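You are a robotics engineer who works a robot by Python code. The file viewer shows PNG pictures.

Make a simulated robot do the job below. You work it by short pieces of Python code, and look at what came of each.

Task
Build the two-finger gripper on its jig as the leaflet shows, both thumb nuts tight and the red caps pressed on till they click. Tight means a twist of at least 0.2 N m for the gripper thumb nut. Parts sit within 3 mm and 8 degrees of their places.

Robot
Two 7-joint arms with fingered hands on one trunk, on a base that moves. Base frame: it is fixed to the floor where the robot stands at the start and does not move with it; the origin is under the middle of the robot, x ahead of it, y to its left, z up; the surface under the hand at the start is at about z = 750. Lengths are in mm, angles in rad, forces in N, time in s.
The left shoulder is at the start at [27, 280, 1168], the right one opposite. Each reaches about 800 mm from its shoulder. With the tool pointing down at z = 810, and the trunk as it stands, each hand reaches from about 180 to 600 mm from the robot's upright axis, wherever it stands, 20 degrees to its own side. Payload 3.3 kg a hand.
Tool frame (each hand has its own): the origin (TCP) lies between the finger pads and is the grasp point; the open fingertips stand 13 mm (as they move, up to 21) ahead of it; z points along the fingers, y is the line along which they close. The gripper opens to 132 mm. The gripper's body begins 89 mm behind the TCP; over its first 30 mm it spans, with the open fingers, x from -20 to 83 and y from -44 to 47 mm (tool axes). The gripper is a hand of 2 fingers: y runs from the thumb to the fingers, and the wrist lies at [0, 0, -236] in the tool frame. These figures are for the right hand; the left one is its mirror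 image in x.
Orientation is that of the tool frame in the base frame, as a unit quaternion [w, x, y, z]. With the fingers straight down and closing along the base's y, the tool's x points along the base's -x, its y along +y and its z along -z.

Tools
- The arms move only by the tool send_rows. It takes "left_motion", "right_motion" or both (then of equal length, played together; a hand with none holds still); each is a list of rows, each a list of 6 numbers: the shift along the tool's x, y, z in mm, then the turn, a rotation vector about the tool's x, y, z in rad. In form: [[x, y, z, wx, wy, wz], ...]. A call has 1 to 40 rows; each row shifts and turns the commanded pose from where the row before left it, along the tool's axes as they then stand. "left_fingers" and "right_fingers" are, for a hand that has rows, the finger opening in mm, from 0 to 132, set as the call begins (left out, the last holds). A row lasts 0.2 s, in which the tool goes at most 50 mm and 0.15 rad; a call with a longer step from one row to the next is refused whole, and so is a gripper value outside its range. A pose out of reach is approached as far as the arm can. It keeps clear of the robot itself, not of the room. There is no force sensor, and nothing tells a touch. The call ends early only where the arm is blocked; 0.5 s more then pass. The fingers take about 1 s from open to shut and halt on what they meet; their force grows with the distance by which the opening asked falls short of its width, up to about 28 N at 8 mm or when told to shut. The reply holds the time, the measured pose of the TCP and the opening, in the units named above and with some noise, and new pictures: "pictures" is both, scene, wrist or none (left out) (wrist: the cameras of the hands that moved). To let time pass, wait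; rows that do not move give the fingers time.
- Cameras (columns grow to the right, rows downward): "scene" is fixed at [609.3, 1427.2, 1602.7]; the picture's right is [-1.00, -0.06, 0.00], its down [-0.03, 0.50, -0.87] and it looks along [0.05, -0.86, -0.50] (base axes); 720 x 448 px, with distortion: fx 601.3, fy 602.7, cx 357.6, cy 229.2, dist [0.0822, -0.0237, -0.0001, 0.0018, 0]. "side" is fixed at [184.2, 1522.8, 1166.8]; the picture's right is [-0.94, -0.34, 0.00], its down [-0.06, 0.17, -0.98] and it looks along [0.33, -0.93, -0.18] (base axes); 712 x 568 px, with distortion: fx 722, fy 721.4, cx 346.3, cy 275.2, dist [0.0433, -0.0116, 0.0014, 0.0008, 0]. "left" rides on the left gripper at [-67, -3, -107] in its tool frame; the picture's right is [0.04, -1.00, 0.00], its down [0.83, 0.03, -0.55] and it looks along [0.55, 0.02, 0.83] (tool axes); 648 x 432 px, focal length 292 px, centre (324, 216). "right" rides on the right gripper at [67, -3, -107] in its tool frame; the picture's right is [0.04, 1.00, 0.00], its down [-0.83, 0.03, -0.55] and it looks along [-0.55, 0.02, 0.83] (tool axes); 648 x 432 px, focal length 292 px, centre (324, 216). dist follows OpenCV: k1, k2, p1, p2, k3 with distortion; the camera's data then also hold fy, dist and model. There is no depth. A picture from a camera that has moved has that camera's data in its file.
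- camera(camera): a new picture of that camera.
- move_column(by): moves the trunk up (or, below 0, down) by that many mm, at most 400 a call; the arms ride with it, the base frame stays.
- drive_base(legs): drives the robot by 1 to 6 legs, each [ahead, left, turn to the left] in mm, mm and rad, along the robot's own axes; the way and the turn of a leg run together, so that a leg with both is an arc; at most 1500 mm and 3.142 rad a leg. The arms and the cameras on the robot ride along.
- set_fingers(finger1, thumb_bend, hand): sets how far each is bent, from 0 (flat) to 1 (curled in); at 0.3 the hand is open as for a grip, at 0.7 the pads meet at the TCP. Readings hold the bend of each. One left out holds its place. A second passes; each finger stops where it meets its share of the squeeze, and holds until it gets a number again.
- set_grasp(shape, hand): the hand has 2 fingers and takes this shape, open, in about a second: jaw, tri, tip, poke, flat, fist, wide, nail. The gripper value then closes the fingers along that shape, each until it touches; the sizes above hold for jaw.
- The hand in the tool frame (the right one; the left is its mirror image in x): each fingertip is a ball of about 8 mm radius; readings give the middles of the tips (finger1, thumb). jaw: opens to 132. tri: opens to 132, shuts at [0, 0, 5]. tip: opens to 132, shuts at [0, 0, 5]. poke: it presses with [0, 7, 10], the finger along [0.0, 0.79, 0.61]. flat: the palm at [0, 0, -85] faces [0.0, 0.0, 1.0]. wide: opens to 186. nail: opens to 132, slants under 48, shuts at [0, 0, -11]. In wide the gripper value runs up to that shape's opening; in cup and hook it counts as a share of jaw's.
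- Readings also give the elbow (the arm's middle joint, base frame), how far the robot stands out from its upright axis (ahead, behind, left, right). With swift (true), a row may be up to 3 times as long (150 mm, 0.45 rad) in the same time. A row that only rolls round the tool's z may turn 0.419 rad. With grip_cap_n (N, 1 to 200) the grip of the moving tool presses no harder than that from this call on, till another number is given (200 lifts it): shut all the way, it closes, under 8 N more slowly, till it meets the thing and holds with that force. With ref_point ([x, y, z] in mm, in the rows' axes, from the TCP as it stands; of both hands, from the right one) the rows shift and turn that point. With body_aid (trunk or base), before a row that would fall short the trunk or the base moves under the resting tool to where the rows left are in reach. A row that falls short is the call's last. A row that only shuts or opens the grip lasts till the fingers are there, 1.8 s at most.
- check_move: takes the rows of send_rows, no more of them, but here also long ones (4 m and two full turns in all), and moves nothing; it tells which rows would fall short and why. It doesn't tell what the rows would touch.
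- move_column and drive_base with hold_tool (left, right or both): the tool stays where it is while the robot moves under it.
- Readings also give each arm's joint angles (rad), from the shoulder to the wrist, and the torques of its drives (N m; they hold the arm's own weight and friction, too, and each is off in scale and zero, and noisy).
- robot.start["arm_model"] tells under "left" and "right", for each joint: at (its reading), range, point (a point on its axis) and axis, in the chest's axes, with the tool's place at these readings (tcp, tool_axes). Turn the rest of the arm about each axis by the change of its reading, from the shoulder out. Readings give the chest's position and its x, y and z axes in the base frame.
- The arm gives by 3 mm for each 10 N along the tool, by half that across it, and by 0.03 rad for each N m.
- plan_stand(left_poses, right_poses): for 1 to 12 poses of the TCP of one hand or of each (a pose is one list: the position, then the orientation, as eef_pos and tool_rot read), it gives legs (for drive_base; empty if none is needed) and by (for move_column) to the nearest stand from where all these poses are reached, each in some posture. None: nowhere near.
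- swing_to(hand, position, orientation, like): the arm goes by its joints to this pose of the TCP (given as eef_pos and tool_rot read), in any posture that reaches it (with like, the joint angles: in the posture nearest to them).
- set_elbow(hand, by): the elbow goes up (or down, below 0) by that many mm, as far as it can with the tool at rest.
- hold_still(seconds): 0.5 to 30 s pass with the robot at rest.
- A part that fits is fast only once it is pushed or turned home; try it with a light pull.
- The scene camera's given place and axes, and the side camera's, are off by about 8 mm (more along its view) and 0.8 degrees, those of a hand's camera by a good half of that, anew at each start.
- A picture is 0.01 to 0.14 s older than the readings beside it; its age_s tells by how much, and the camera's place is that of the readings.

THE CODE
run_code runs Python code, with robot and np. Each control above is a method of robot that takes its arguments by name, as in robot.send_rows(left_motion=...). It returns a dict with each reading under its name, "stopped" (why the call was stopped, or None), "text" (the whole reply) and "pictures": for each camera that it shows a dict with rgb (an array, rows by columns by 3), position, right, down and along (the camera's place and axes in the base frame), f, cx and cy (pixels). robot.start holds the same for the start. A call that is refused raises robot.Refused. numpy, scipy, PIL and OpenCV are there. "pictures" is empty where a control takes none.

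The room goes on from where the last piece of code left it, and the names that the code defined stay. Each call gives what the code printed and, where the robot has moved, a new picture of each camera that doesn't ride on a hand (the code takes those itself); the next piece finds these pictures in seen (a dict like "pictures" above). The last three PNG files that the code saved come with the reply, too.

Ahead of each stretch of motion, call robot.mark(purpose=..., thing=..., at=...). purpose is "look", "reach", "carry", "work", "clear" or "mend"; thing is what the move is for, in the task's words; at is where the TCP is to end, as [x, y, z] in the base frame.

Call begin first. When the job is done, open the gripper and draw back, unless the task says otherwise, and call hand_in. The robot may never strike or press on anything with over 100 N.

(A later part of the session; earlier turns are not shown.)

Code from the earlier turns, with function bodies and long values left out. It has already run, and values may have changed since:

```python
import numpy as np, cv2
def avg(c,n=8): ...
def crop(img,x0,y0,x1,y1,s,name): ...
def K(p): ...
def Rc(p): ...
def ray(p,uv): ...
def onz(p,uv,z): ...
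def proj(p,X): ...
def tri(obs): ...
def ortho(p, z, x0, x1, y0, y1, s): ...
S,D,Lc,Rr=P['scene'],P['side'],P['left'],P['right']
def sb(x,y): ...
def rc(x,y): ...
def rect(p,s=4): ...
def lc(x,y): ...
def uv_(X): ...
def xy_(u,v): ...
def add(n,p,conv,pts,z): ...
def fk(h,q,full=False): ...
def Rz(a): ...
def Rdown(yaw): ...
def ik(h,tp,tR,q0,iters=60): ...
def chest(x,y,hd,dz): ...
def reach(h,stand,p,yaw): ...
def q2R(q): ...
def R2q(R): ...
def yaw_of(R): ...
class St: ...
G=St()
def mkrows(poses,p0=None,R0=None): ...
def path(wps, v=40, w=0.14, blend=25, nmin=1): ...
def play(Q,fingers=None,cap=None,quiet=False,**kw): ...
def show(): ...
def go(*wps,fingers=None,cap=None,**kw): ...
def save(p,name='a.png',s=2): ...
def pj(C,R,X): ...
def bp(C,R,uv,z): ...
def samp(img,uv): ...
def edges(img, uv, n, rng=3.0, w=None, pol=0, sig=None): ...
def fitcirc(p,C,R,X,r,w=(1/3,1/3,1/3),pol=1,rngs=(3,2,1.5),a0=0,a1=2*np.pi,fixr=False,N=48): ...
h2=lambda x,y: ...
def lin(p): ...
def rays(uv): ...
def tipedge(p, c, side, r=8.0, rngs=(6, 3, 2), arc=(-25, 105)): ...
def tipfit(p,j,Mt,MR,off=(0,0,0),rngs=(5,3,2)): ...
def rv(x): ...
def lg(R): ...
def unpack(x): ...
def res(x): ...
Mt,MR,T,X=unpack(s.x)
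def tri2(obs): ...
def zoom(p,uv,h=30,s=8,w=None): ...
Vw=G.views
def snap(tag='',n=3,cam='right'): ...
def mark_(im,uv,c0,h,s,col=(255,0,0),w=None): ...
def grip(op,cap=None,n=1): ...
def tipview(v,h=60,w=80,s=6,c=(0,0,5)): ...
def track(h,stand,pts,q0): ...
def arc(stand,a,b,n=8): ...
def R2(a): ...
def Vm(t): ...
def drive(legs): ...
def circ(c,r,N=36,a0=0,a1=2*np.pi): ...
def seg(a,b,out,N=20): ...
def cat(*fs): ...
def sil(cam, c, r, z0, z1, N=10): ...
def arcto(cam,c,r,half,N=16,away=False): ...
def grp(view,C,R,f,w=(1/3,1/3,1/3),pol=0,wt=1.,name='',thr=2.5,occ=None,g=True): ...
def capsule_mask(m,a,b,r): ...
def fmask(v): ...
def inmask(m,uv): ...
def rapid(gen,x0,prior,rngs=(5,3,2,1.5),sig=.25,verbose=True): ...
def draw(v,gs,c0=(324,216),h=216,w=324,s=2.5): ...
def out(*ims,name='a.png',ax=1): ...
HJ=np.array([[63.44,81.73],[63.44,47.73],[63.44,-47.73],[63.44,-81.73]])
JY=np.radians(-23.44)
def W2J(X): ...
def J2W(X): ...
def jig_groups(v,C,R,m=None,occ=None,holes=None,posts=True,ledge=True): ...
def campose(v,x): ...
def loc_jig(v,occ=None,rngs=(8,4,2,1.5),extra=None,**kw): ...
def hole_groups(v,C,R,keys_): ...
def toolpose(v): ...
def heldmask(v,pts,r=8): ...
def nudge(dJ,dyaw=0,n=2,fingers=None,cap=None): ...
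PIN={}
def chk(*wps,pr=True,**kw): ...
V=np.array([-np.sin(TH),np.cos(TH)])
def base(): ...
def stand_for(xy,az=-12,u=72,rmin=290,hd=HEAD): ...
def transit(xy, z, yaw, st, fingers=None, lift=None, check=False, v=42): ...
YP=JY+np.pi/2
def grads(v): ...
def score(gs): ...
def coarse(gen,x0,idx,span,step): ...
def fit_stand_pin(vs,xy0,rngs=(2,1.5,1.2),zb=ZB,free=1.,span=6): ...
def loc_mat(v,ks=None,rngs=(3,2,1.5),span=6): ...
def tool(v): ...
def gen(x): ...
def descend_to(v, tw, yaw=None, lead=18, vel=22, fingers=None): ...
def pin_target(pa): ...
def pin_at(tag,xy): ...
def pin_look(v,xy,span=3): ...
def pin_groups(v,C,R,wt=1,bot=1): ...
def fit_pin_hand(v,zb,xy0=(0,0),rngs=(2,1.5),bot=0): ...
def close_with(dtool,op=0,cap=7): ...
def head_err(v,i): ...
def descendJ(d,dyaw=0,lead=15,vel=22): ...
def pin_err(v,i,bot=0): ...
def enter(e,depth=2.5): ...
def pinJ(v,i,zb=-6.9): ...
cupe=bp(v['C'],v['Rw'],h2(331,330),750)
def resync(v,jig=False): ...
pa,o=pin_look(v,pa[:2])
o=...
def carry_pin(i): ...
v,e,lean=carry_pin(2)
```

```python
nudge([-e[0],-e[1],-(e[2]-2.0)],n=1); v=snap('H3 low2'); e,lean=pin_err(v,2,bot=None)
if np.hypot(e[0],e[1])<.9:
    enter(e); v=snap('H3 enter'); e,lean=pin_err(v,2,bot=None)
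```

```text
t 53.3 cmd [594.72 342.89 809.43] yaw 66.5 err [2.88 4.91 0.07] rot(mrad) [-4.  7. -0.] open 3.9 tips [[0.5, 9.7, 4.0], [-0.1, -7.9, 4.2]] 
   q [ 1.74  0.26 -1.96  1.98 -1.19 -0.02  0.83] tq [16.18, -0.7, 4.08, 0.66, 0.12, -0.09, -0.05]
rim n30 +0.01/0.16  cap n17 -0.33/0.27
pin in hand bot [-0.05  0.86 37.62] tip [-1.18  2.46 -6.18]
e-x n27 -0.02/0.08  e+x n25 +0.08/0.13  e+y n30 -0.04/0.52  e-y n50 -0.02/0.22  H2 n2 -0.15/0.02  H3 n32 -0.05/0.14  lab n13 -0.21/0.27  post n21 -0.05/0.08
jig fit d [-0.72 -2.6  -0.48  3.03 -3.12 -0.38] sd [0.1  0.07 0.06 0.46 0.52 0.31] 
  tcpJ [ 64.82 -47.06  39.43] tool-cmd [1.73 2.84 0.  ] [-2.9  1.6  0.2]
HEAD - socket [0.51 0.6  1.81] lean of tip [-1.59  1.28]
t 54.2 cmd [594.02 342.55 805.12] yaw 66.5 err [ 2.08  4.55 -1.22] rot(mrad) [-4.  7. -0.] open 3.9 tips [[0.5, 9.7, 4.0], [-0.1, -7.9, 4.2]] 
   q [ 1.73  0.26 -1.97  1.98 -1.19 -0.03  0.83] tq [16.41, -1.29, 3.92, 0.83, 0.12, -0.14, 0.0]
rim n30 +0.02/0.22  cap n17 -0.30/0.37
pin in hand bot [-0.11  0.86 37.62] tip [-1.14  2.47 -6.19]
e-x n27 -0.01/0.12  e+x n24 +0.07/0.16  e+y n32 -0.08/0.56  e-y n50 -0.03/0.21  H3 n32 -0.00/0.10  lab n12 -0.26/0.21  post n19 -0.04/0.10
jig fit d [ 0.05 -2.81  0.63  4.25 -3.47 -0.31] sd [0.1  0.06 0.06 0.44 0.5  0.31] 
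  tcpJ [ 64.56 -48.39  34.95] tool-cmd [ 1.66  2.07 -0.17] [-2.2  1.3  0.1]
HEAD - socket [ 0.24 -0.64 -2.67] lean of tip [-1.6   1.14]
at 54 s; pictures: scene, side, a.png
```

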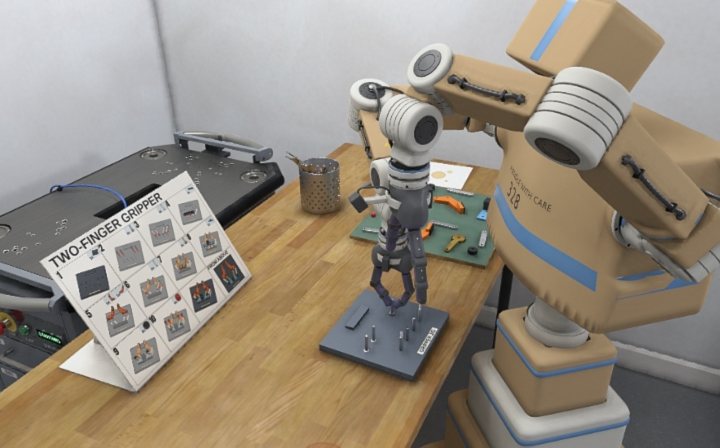

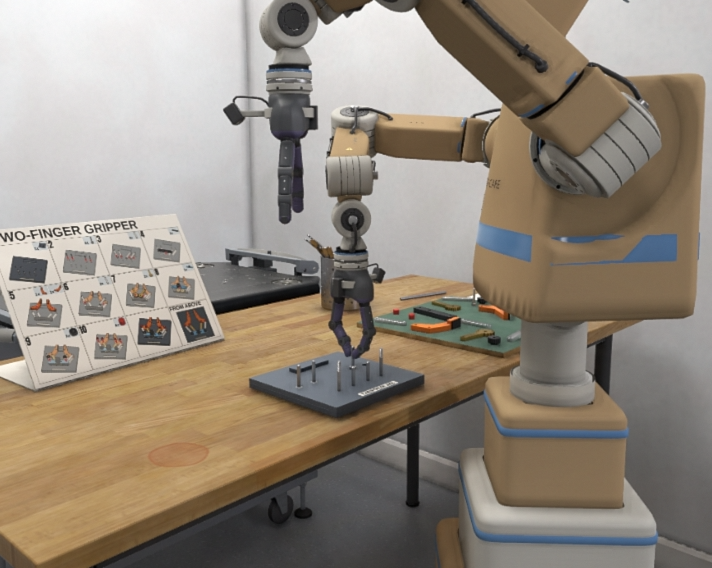

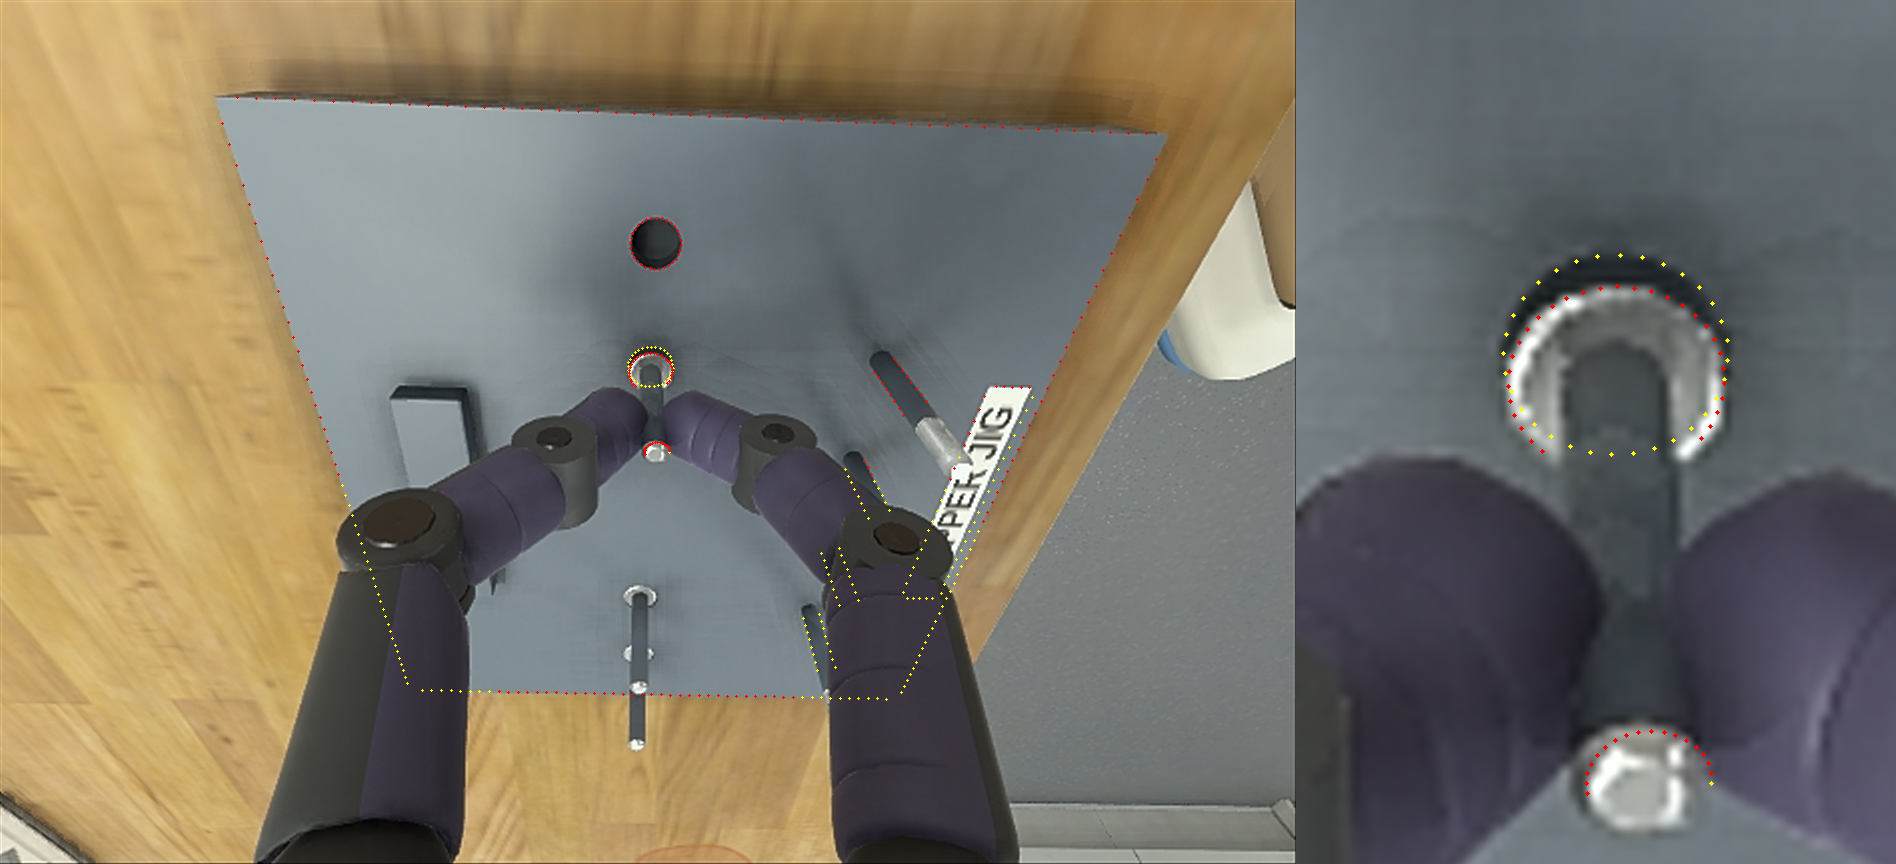

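```python
nudge([0.7,-0.3,-4.0],n=2)
robot.mark(purpose='clear',thing='pin',at=(G.p+[0,0,50]).tolist())
grip(16); vr=snap('H3 released'); G.holes=[3]
gs=loc_jig(vr); g2=pinJ(vr,2); out(draw(vr,g2,pj(G.Mt,G.MR,[0,0,18]),50,50,6),name='b.png')
resync(vr,True)
st,r_,az=stand_for(PIN['D'],az=-25,rmin=320); print(st,r_,az,uv_(st[:2]))
```

```text
t 54.9 cmd [594.54 341.99 801.12] yaw 66.5 err [ 3.16  3.51 -1.12] rot(mrad) [-4.  7. -0.] open 3.9 tips [[0.5, 9.7, 4.0], [-0.1, -7.9, 4.2]] 
   q [ 1.72  0.26 -1.98  1.98 -1.19 -0.04  0.82] tq [16.56, -0.5, 4.33, 0.71, 0.08, -0.08, -0.04]
t 56.0 cmd [594.54 341.99 801.12] yaw 66.5 err [ 3.16  3.61 -1.42] rot(mrad) [-4.  7. -0.] open 15.8 tips [[-0.1, 15.4, 4.6], [-0.1, -16.9, 5.3]] 
   q [ 1.72  0.26 -1.98  1.98 -1.19 -0.04  0.82] tq [16.12, -0.96, 4.2, 0.74, 0.02, -0.07, 0.04]
e-x n25 -0.02/0.10  e+x n22 +0.10/0.15  e+y n36 -0.10/0.60  e-y n50 -0.04/0.22  H3 n32 -0.06/0.10  lab n10 -0.28/0.12  post n22 +0.07/0.11
jig fit d [-1.75 -2.44  0.61  3.68 -3.97 -0.1 ] sd [0.09 0.06 0.06 0.42 0.49 0.29] 
  tcpJ [ 64.78 -48.83  30.77] tool-cmd [ 1.17  2.13 -0.35] [-1.8  1.1  0.6]
rim n29 -0.06/0.32  cap n14 -0.16/0.17
pin 2 offset [ 0.36 -0.33  0.38] [0.05 0.3  0.52]
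[ 59.51 -43.85   0.3 ] 320 -11.56598048173478 [ 72.   -16.73]
at 56 s; pictures: scene, side, b.png
```

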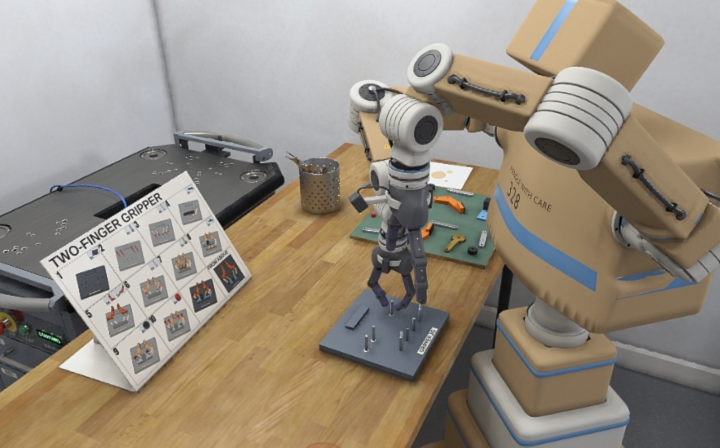

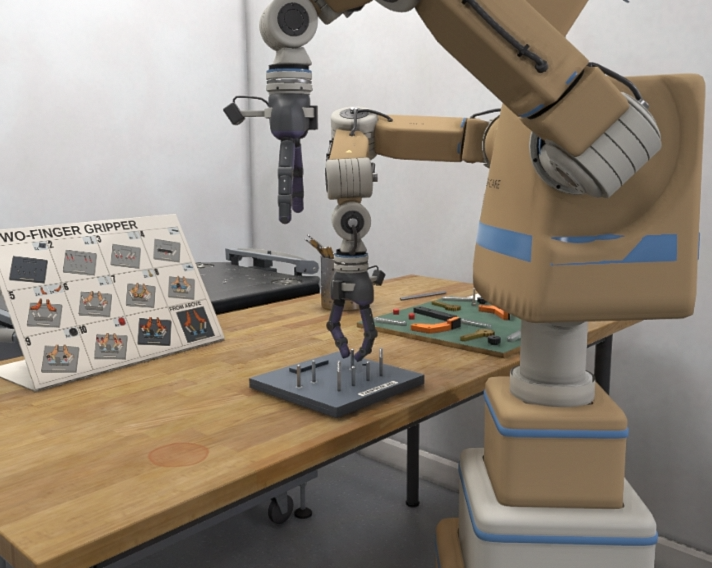

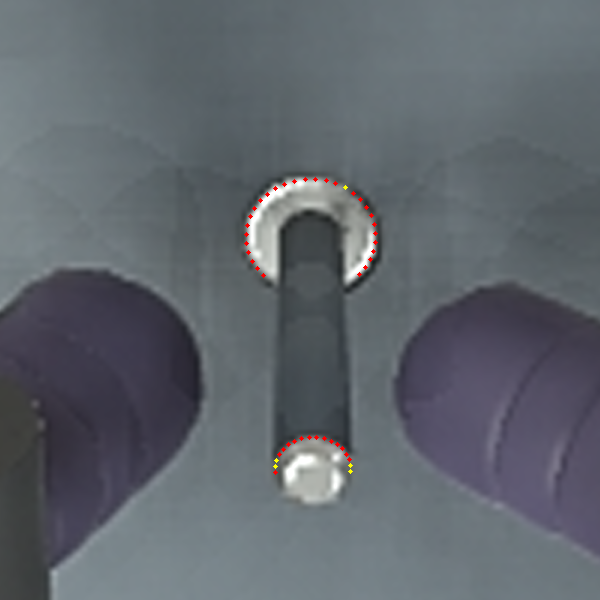

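```python
leg=tri([(S,np.array([507,275.])),(D,np.array([603,385.]))]); print(leg,uv_(leg[0]))
for zz in (650,600,550,500,450,400): print(zz,uv_(onz(S,[507,275.],zz)[0]),uv_(onz(D,[603,385.],zz)[0]))
# base outline seen in the scene picture at the start
for zz in (200,250,300): print(zz,onz(S,[[492,350],[490,385],[500,445]],zz).round(0).tolist())
print(G.last['stands out'],G.last['trunk travel left (down, up)'],G.last['left_eef_pos'])
```

```text
(array([ 207.5 , -101.27,  607.65]), [array([14.3, -8.4]), array([-19.9,  10.3])]) [230.63 -10.93]
650 [245.81 115.63] [178.34  11.41]
600 [258.97  40.26] [ 237.5  -129.85]
550 [272.13 -35.11] [ 296.66 -271.11]
500 [ 285.29 -110.49] [ 355.82 -412.37]
450 [ 298.45 -185.86] [ 414.99 -553.63]
400 [ 311.6  -261.24] [ 474.15 -694.89]
200 [[236.0, -197.0, 200.0], [266.0, -30.0, 200.0], [271.0, 205.0, 200.0]]
250 [[250.0, -139.0, 250.0], [278.0, 22.0, 250.0], [283.0, 248.0, 250.0]]
300 [[263.0, -82.0, 300.0], [291.0, 74.0, 300.0], [295.0, 292.0, 300.0]]
[481.0, 310.0, 353.0, 393.0] [-446.0, 315.0] [581.7, 628.1, 1080.0]
at 56 s; pictures: none, as the robot has not moved
```

```python
def pin_target(pa): return np.r_[pa[:2],800.5]-Rdown(G.yaw)@[0,1.2,0]
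robot.mark(purpose='reach',thing='pin',at=[*PIN['D'],800.5])
r=transit(PIN['D'],850,YP,st,fingers=22)
v=snap('pinD hover'); pa,o=pin_look(v,PIN['D'],span=5)
if np.linalg.norm(pa[:2]-PIN['D'])<4:
    descend_to(v,pin_target(pa)+np.r_[1.5*V,0]); v=snap('pinD at'); pa,o=pin_look(v,pa[:2],span=4)
```

```text
base [ 63.4 -47.    0.3] None
t 62.2 cmd [ 491.54 -273.02  850.  ] yaw 66.6 err [ 2.16  1.82 -1.  ] rot(mrad) [1. 3. 0.] open 20.7 tips [[0.4, 19.1, 6.2], [0.1, -19.3, 5.2]] 
   q [ 1.95  0.9  -2.09  2.05 -1.26  0.07  0.24] tq [14.08, -2.68, 4.39, -0.63, 0.03, 0.01, 0.0]
B1 n24 -0.15/0.08  B2 n24 -0.17/0.10  B3 n24 -0.19/0.17  B4 n24 -0.20/0.21  F1a n24 -0.17/0.35  F1b n24 -0.12/0.24  F2a n24 -0.03/0.43  F2b n24 -0.09/0.29  G2a n24 -0.23/0.28  L1a n24 -0.15/0.15  L1b n24 -0.11/0.43  L2a n24 -0.19/0.15  L2b n24 -0.35/0.27  L3b n24 -0.16/0.14  L4a n24 +0.03/0.15  L4b n24 +0.03/0.17  L5a n24 -0.13/0.30  L5b n24 -0.12/0.16  L6a n24 -0.38/0.26  N2 n24 +0.90/0.21  V1 n24 -0.35/0.47  V2 n11 -0.05/0.64  V3 n20 -0.11/0.94
mat fit d [ 1.6   0.5  -0.92  1.28 -0.72  1.95] sd [0.06 0.04 0.05 0.2  0.2  0.13] 
  tool-cmd [ 4.05  2.7  -1.61] [1.6 1.8 2.6]
rim n29 -0.03/0.13  cap n16 -0.03/0.20  bot n13 -0.07/0.17
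pin [ 488.71 -270.82  763.11] in tool [ 3.24  5.93 85.29]
t 63.8 cmd [ 486.35 -272.62  802.11] yaw 66.6 err [ 3.45  1.02 -1.91] rot(mrad) [-1.  2.  3.] open 20.7 tips [[0.4, 19.1, 6.2], [0.1, -19.3, 5.2]] 
   q [ 1.81  0.89 -2.12  2.01 -1.17 -0.04  0.21] tq [14.94, -1.36, 4.73, 0.62, -0.04, 0.01, -0.03]
B1 n24 -0.13/0.17  B2 n24 -0.09/0.08  B3 n24 -0.19/0.11  B4 n24 -0.26/0.34  F1a n24 -0.16/0.58  F2a n24 -0.12/0.68  G2a n24 -0.10/0.37  L1a n24 -0.11/0.08  L1b n24 -0.22/0.28  L2a n24 -0.32/0.24  L2b n24 -0.10/0.22  L3b n15 -0.11/0.17  L4a n24 +0.00/0.23  L4b n24 +0.03/0.10  L5a n24 -0.01/0.15  L5b n24 -0.03/0.11  N2 n22 +1.12/0.24  V1 n24 -0.24/0.91  V2 n11 -0.14/1.02
mat fit d [ 0.99  1.13 -0.15  2.38 -0.6   0.63] sd [0.04 0.03 0.04 0.14 0.17 0.12] 
  tool-cmd [ 4.58  2.56 -1.4 ] [1.4 1.6 3. ]
rim n25 -0.15/0.17  cap n14 +0.02/0.27  bot n10 +0.05/0.15
pin [ 488.63 -270.86  763.1 ] in tool [ 1.67  1.73 37.61]
at 64 s; pictures: scene, side, a.png
```

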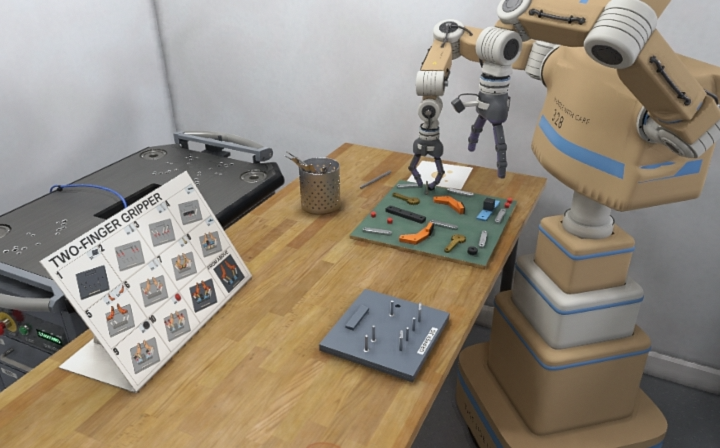

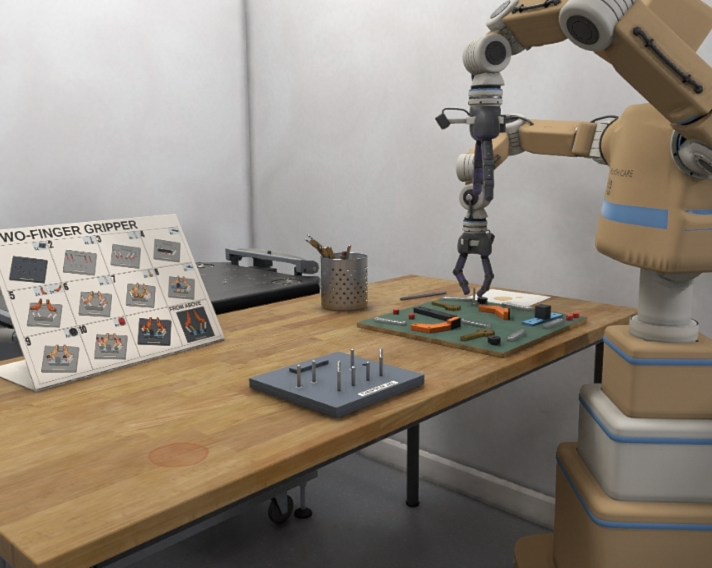

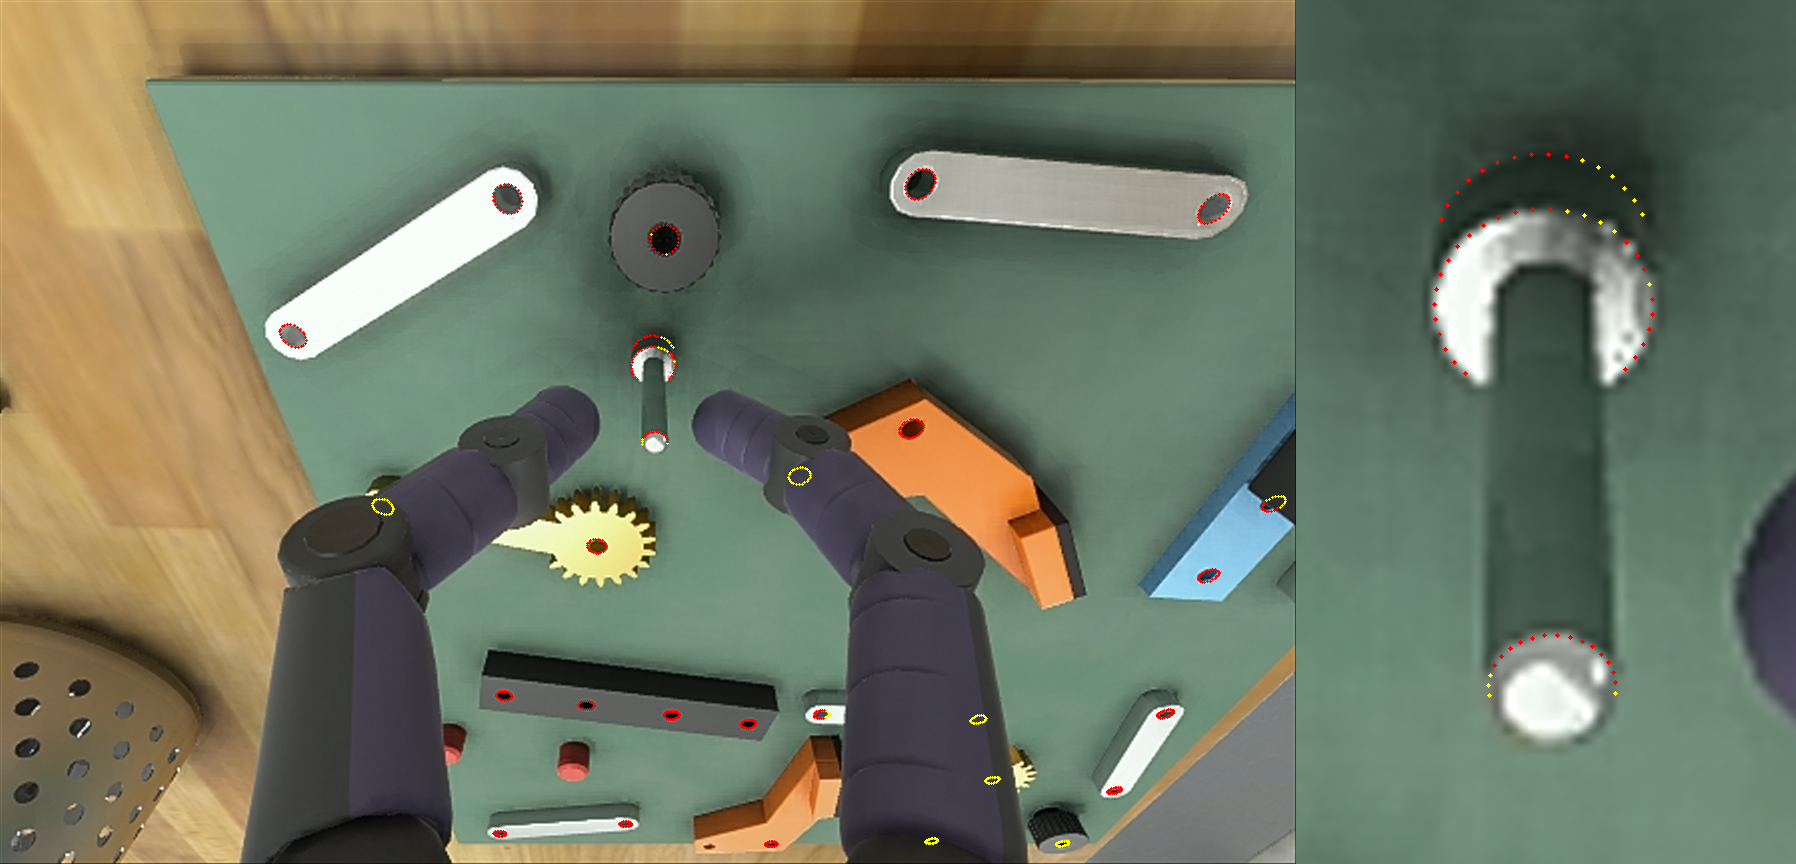

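```python
play([np.r_[G.p+G.R@[o[0],o[1]-1.2,0],G.yaw]]); v=snap('pinD at2'); pa,o=pin_look(v,pa[:2])
if abs(o[0])<.9 and abs(o[1]-1.2)<1.2:
    G.zb=o[2]+.3; grip(0,7); va=snap('pinD gripped'); o,Ro=fit_pin_hand(va,G.zb,bot=1); G.pxy=o[:2]
    resync(v)
    v,e,lean=carry_pin(3)
```

```text
t 64.5 cmd [ 485.21 -273.94  802.11] yaw 66.6 err [ 3.49  2.44 -1.41] rot(mrad) [-2.  3.  0.] open 20.7 tips [[0.4, 19.1, 6.2], [0.1, -19.3, 5.2]] 
   q [ 1.81  0.89 -2.12  2.01 -1.17 -0.05  0.22] tq [13.92, -1.75, 4.15, 0.84, 0.14, -0.15, 0.0]
B1 n24 -0.20/0.11  B2 n24 -0.08/0.14  B3 n24 -0.14/0.16  B4 n24 -0.15/0.29  F1a n24 -0.10/0.44  F2a n24 -0.04/0.63  G2a n24 -0.14/0.31  L1a n24 -0.13/0.11  L1b n24 -0.15/0.16  L2a n24 -0.32/0.12  L2b n24 -0.08/0.20  L3b n18 -0.12/0.16  L4a n24 +0.06/0.16  L4b n24 +0.01/0.16  L5a n24 -0.02/0.29  L5b n24 -0.12/0.20  N2 n20 +1.09/0.26  V1 n24 -0.43/0.97  V2 n10 +0.10/1.25
mat fit d [ 0.92 -0.18 -0.6   2.93 -1.59  1.87] sd [0.04 0.03 0.04 0.15 0.17 0.12] 
  tool-cmd [ 4.41  2.62 -1.47] [1.1 1.2 2.5]
rim n29 -0.17/0.19  cap n15 +0.06/0.22  bot n14 +0.06/0.15
pin [ 488.65 -270.88  763.11] in tool [-0.    1.01 37.54]
t 65.7 cmd [ 485.21 -273.94  802.11] yaw 66.6 err [ 3.49  2.34 -1.61] rot(mrad) [1. 3. 3.] open 4.3 tips [[-0.5, 8.4, 3.6], [-0.4, -10.1, 3.5]] 
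   q [ 1.81  0.89 -2.12  2.01 -1.17 -0.05  0.22] tq [13.88, -2.1, 4.43, 0.56, 0.0, -0.07, 0.11]
rim n24 -0.01/0.21  cap n15 -0.13/0.31  bot n9 +0.25/0.48
pin in hand bot [-0.44  0.08 37.84] tip [-1.38 -1.2  -5.99]
[233.34 359.78   0.3 ] 320 24.41392951307217
base [231.7  369.2    0.31] None
t 71.1 cmd [580.15 327.03 868.  ] yaw 67.1 err [-0.65 -8.53  0.6 ] rot(mrad) [-1.  2. -3.] open 3.6 tips [[0.6, 7.6, 4.8], [-0.4, -10.1, 3.5]] 
   q [ 1.93  0.29 -1.93  2.1  -1.19  0.14  0.92] tq [15.46, -1.11, 4.19, -0.58, 0.1, 0.04, 0.0]
rim n25 -0.02/0.35  cap n14 -0.10/0.25  bot n16 -0.16/0.16
pin in hand bot [-0.71 -0.43 37.85] tip [-1.5  -0.55 -6.  ]
e-x n26 +0.02/0.12  e+x n27 +0.04/0.09  e+y n39 +0.01/0.33  e-y n50 -0.01/0.19  H3 n32 -0.05/0.09  lab n16 -0.06/0.15  post n23 -0.02/0.11
jig fit d [-0.57 -2.05 -0.03  3.31 -1.99 -0.6 ] sd [0.23 0.12 0.12 0.6  0.89 0.48] 
  tcpJ [ 59.91 -80.32  98.89] tool-cmd [-1.44 -9.86  0.89] [ 1.5 -1.7 -3.3]
[-3.08  2.2  61.04]
t 72.9 cmd [580.66 313.93 810.84] yaw 66.9 err [2.24 2.37 0.16] rot(mrad) [-3.  1.  0.] open 3.6 tips [[0.6, 7.6, 4.8], [-0.4, -10.1, 3.5]] 
   q [ 1.79  0.27 -2.01  2.02 -1.14 -0.01  0.85] tq [16.37, -1.19, 4.72, -0.26, -0.05, 0.05, 0.02]
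rim n30 -0.01/0.20  cap n15 -0.09/0.19
pin in hand bot [-0.66 -0.47 37.84] tip [-1.51 -0.47 -6.  ]
e-x n19 -0.04/0.13  e+x n17 +0.05/0.15  e+y n35 +0.02/0.65  e-y n50 +0.03/0.20  H3 n14 -0.06/0.04  lab n7 -0.26/0.20  post n15 -0.04/0.13
jig fit d [-1.6  -1.98  0.18  4.9  -1.67 -1.47] sd [0.19 0.07 0.08 0.46 0.8  0.47] 
  tcpJ [ 62.77 -80.92  41.85] tool-cmd [0.44 1.55 1.  ] [ 1.5 -2.4 -1.2]
HEAD - socket [-0.15  1.56  4.01] lean of tip [-0.07  0.76]
at 73 s; pictures: scene, side, b.png, a.png
```

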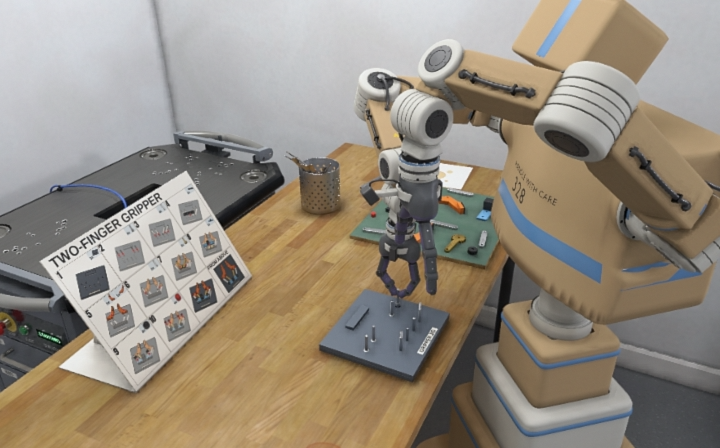

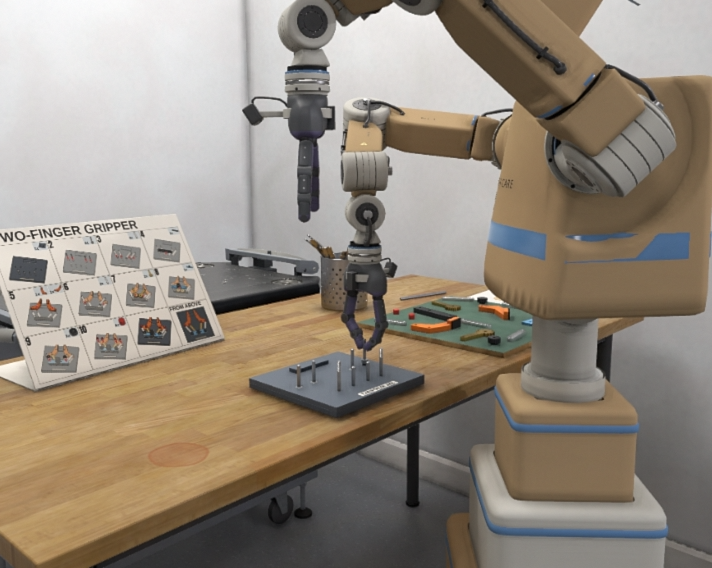

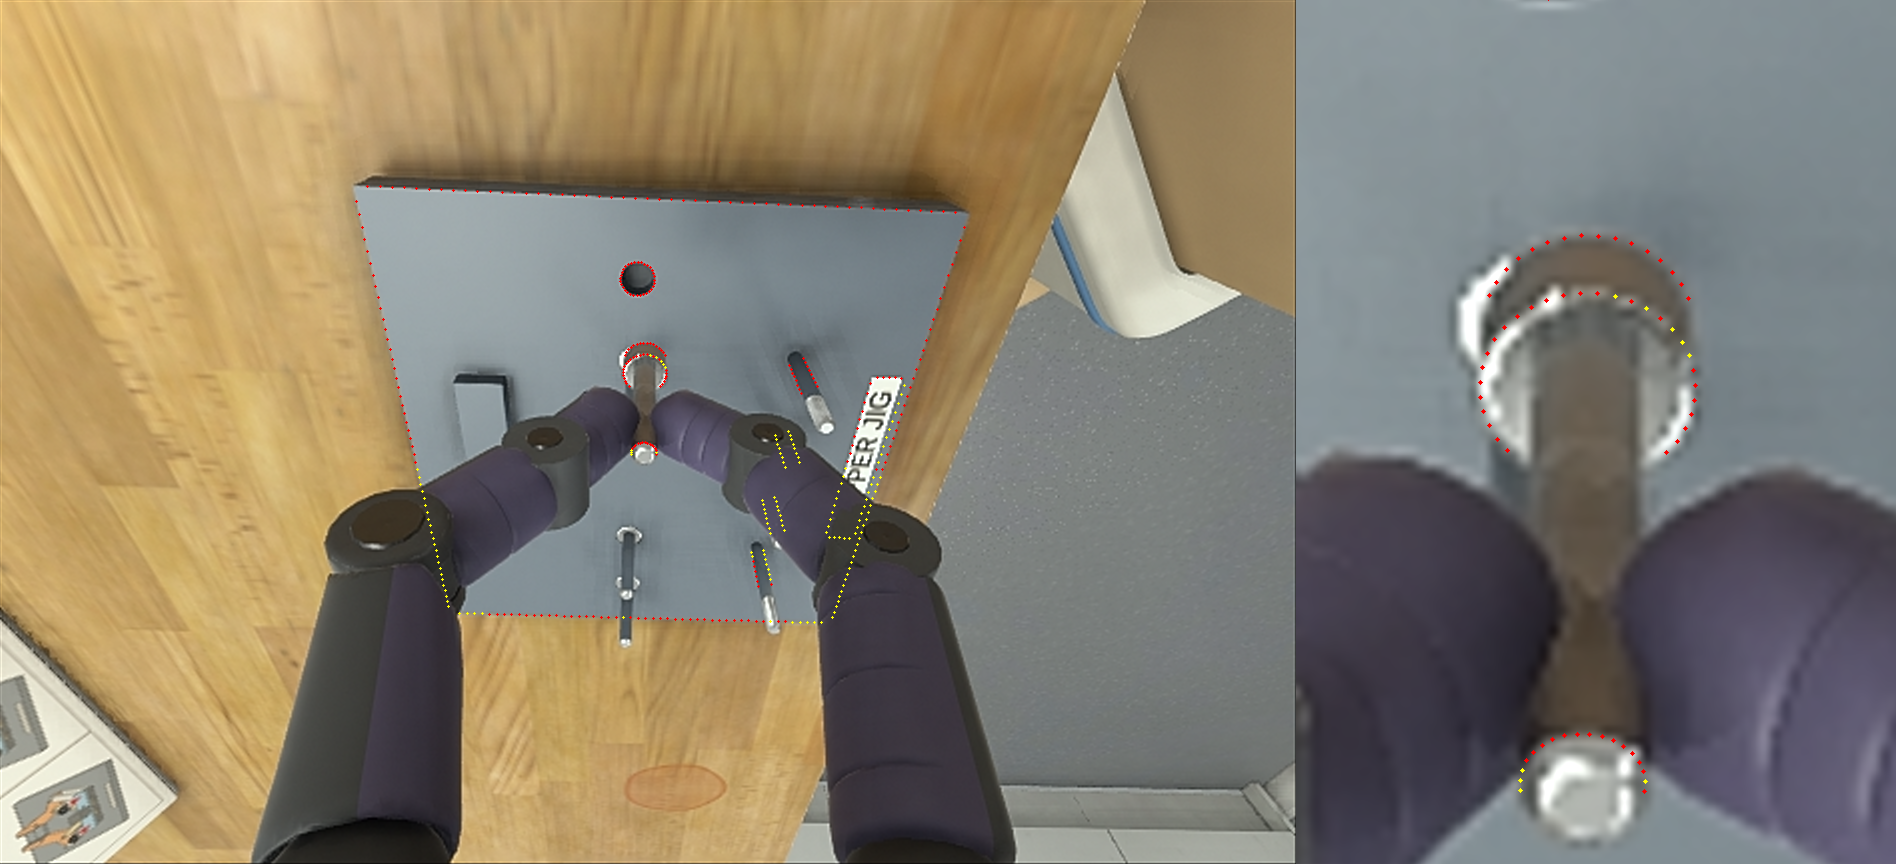

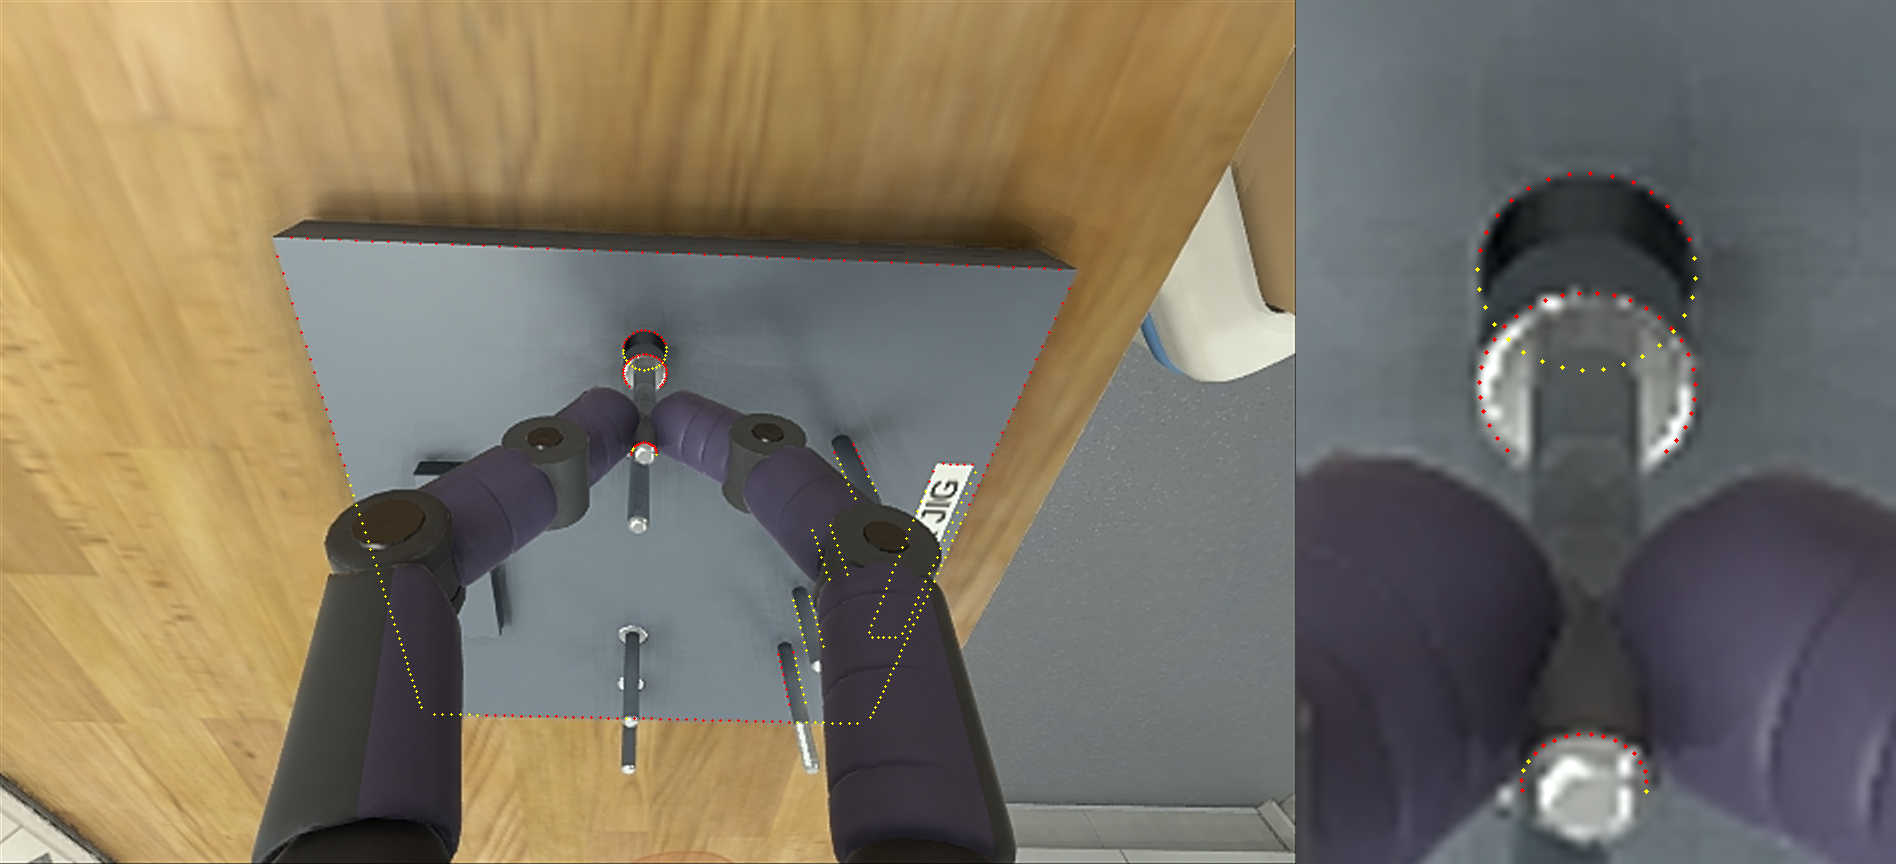

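```python
nudge([-e[0],-e[1]-.1,-(e[2]-1.9)],n=1); v=snap('H4 low2'); e,lean=pin_err(v,3,bot=None)
if np.hypot(e[0],e[1])<.9:
    enter(e*[.8,.8,1]); v=snap('H4 enter'); e,lean=pin_err(v,3,bot=None)
```

```text
t 73.6 cmd [580.13 312.35 808.74] yaw 66.9 err [1.47 2.45 0.86] rot(mrad) [-3.  1.  0.] open 3.6 tips [[0.6, 7.6, 4.8], [-0.4, -10.1, 3.5]] 
   q [ 1.78  0.27 -2.02  2.03 -1.14 -0.02  0.85] tq [15.91, -1.35, 3.93, 0.29, 0.08, -0.1, 0.02]
rim n30 +0.03/0.28  cap n16 -0.09/0.20
pin in hand bot [-0.49 -0.45 37.84] tip [-1.51 -0.46 -6.  ]
e-x n19 -0.00/0.09  e+x n16 -0.01/0.06  e+y n33 -0.03/0.49  e-y n50 -0.02/0.19  lab n6 -0.30/0.14  post n11 +0.04/0.11
jig fit d [-0.68 -2.3  -0.16  3.16  0.35 -0.56] sd [0.38 0.07 0.09 0.48 1.51 0.73] 
  tcpJ [ 62.88 -83.08  39.43] tool-cmd [0.21 1.11 0.69] [ 0.   0.5 -0.3]
HEAD - socket [-0.13 -0.86  1.59] lean of tip [0.02 1.02]
t 74.5 cmd [580.5  312.94 804.64] yaw 66.9 err [ 0.7   1.66 -0.24] rot(mrad) [-3.  1.  0.] open 3.6 tips [[0.6, 7.6, 4.8], [-0.4, -10.1, 3.5]] 
   q [ 1.77  0.27 -2.02  2.02 -1.13 -0.03  0.85] tq [16.14, -1.0, 3.89, 0.5, 0.14, -0.08, 0.0]
rim n28 +0.05/0.23  cap n17 -0.03/0.53
pin in hand bot [-0.91 -0.38 37.83] tip [-1.44 -0.81 -6.01]
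e-x n19 -0.02/0.10  e+x n16 +0.07/0.13  e+y n35 -0.08/0.41  e-y n50 +0.03/0.20  lab n5 -0.05/0.19  post n10 -0.18/0.14
jig fit d [-1.99 -1.75 -0.29  4.45 -6.94 -2.87] sd [0.35 0.06 0.09 0.42 1.38 0.7 ] 
  tcpJ [ 62.63 -82.94  34.83] tool-cmd [-0.33  0.75  0.19] [-0.8 -7.1 -2.8]
HEAD - socket [-0.18 -0.22 -3.  ] lean of tip [0.13 0.45]
at 75 s; pictures: scene, side, a.png
```

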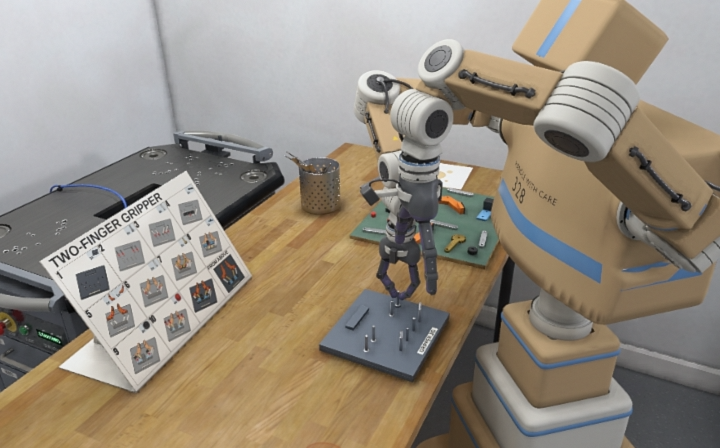

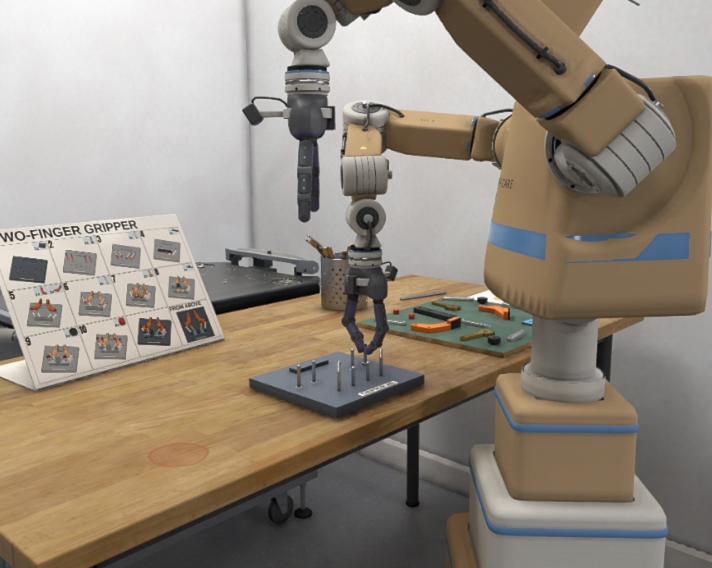

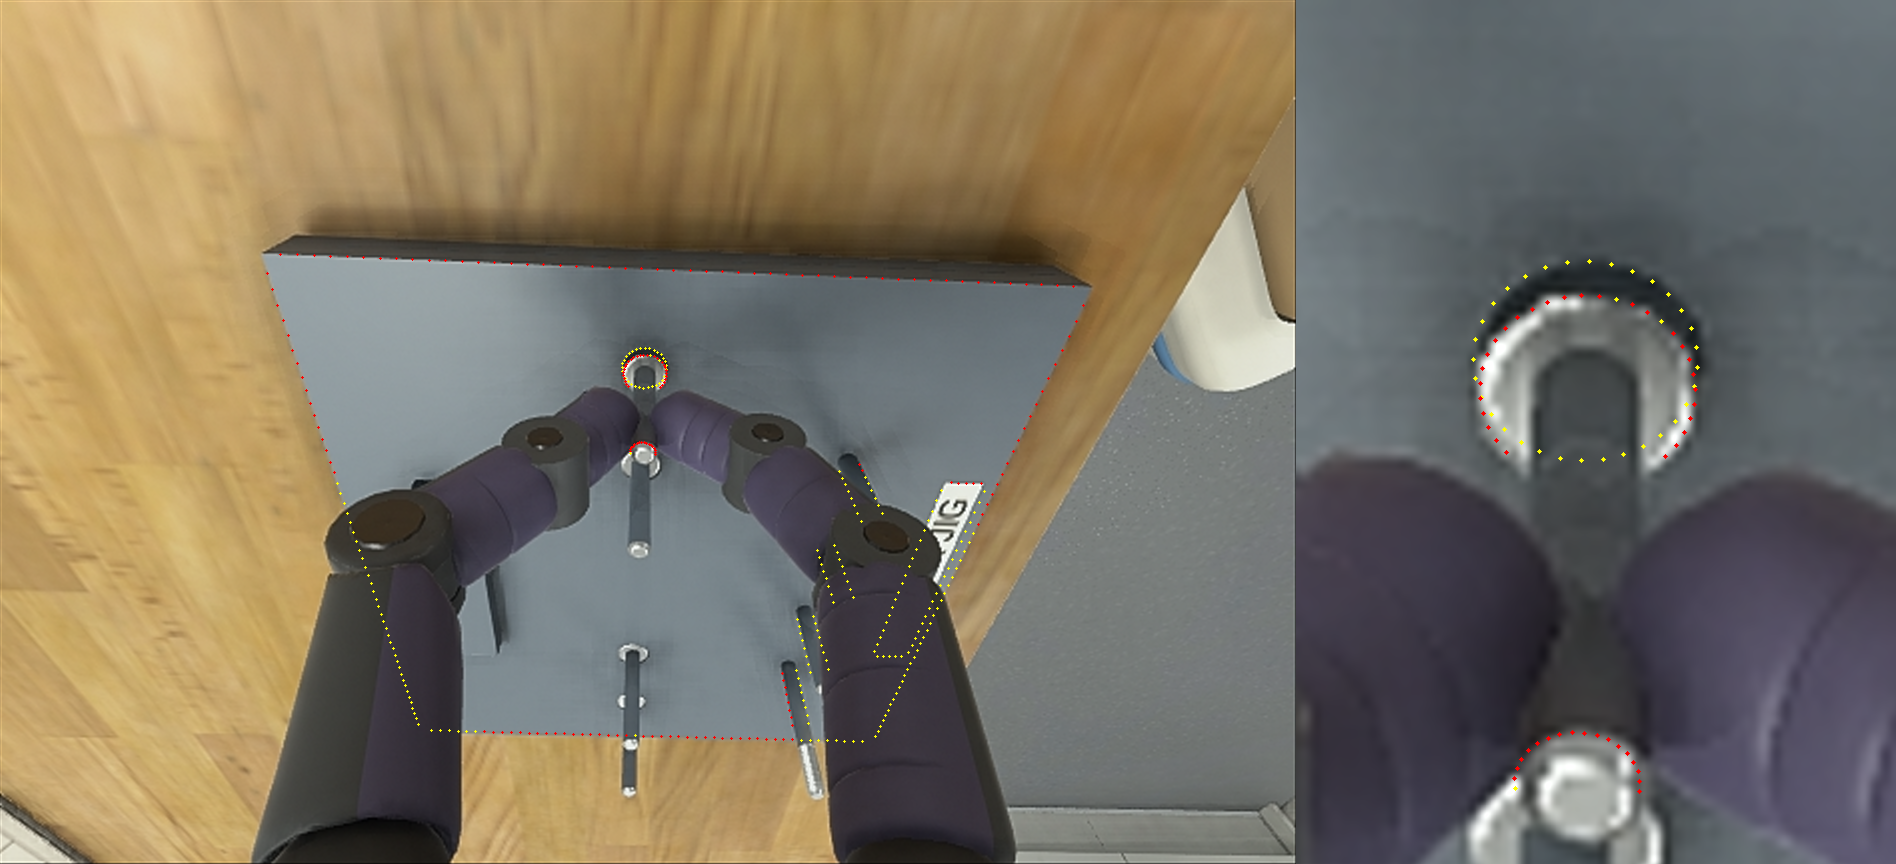

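```python
nudge([0.1,-0.2,-3.8],n=2)
robot.mark(purpose='clear',thing='pin',at=(G.p+[0,0,50]).tolist())
grip(16); vr=snap('H4 released'); G.holes=[]
gs=loc_jig(vr); g2=pinJ(vr,3); out(draw(vr,g2,pj(G.Mt,G.MR,[0,0,18]),50,50,6),name='c.png')
for v_ in G.views: print(v_['id'],v_['tag'],end='; ')
def ortho2(v,z,c,w,h,s,ang=0,jig=False):
    a,b=np.meshgrid(np.arange(-w,w,1/s),np.arange(h,-h,-1/s))
    W=np.stack([c[0]+a*np.cos(ang)-b*np.sin(ang),c[1]+a*np.sin(ang)+b*np.cos(ang),np.full(a.shape,z)],-1)
    C,R=(v['CJ'],v['RJ']) if jig else (v['C'],v['Rw'])
    uv=pj(C,R,W).astype(np.float32); uv[((W-C)@R)[...,2]<5]=-99
    return cv2.remap(v['rgb'],uv[...,0],uv[...,1],cv2.INTER_CUBIC)
def gridon(im,w,h,s,step=10):
    im=im.copy()
    for a in range(-int(w//step)*step,int(w)+1,step):
        for b in range(-int(h//step)*step,int(h)+1,step):
            cv2.circle(im,(int((a+w)*s),int((h-b)*s)),3 if a==0 and b==0 else 1,(255,0,255),-1)
    return im
def ang(a,b): d=X[b]-X[a]; return np.arctan2(d[1],d[0])
vD=[v_ for v_ in G.views if v_['tag']=='pinD hover'][0]; vD2=[v_ for v_ in G.views if v_['tag']=='pinD at'][0]
vB=[v_ for v_ in G.views if v_['tag']=='pinB at'][0]; vA=[v_ for v_ in G.views if v_['tag']=='pinA hover'][0]
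out(gridon(ortho2(vD2,769.3,(X['L4a']+X['L4b'])/2,70,15,10,ang('L4a','L4b')),70,15,10,5),gridon(ortho2(vB,773.3,(X['B1']+X['B4'])/2,70,20,10,ang('B1','B4')),70,20,10,5),gridon(ortho2(Vw[3],768.2,(X['V1']+X['V4'])/2,70,25,10,ang('V1','V4')),70,25,10,5),ax=0)
out(gridon(ortho2(Vw[1],773.1,X['F2a'],60,100,6,ang('F2a','F2b')),60,100,6),gridon(ortho2(vA,773.1,X['F1a'],60,100,6,ang('F1a','F1b')),60,100,6),gridon(ortho2(Vw[2],769.1,X['G2a'],30,100,6,ang('G2a','G2b')-np.pi/2),30,100,6),name='b.png')
```

```text
t 75.2 cmd [580.51 312.71 800.84] yaw 66.9 err [0.99 2.39 0.86] rot(mrad) [-3.  1.  0.] open 3.6 tips [[0.6, 7.6, 4.8], [-0.4, -10.1, 3.5]] 
   q [ 1.76  0.27 -2.03  2.01 -1.13 -0.04  0.84] tq [15.94, -0.82, 3.77, 0.41, 0.04, -0.12, 0.02]
t 76.2 cmd [580.51 312.71 800.84] yaw 66.9 err [0.89 2.39 0.96] rot(mrad) [-3.  1.  0.] open 15.4 tips [[-0.2, 14.7, 4.5], [-0.3, -16.7, 5.0]] 
   q [ 1.76  0.27 -2.03  2.01 -1.13 -0.04  0.84] tq [16.58, -0.63, 3.92, 0.65, 0.04, 0.03, -0.01]
e-x n17 -0.03/0.06  e+x n15 +0.07/0.21  e+y n39 -0.03/0.55  e-y n50 +0.02/0.14  lab n4 -0.19/0.11  post n24 -0.15/0.12
jig fit d [-1.29 -2.32 -0.68  4.76 -6.42 -3.12] sd [0.31 0.06 0.08 0.41 1.23 0.68] 
  tcpJ [ 62.8  -82.6   31.67] tool-cmd [-0.05  1.22  0.82] [-0.8 -6.2 -2.6]
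rim n28 -0.10/0.18  cap n16 -0.30/0.30
pin 3 offset [-0.06 -0.01 -0.03] [0.05 0.3  0.53]
0 start; 1 in1; 2 in2; 3 in3; 4 pinC at; 5 pinC gripped; 6 pinC lifted; 7 jig1; 8 H1 hover; 9 H1 low; 10 H1 enter; 11 H1 home; 12 H1 released; 13 pinA hover; 14 pinA at; 15 pinA gripped; 16 H2 high; 17 H2 low; 18 H2 enter; 19 H2 released; 20 pinB hover; 21 pinB at; 22 pinB at2; 23 pinB gripped; 24 H3 high; 25 H3 low; 26 H3 low2; 27 H3 enter; 28 H3 released; 29 pinD hover; 30 pinD at; 31 pinD at2; 32 pinD gripped; 33 H4 high; 34 H4 low; 35 H4 low2; 36 H4 enter; 37 H4 released;
at 76 s; pictures: scene, side, c.png, a.png, b.png
```

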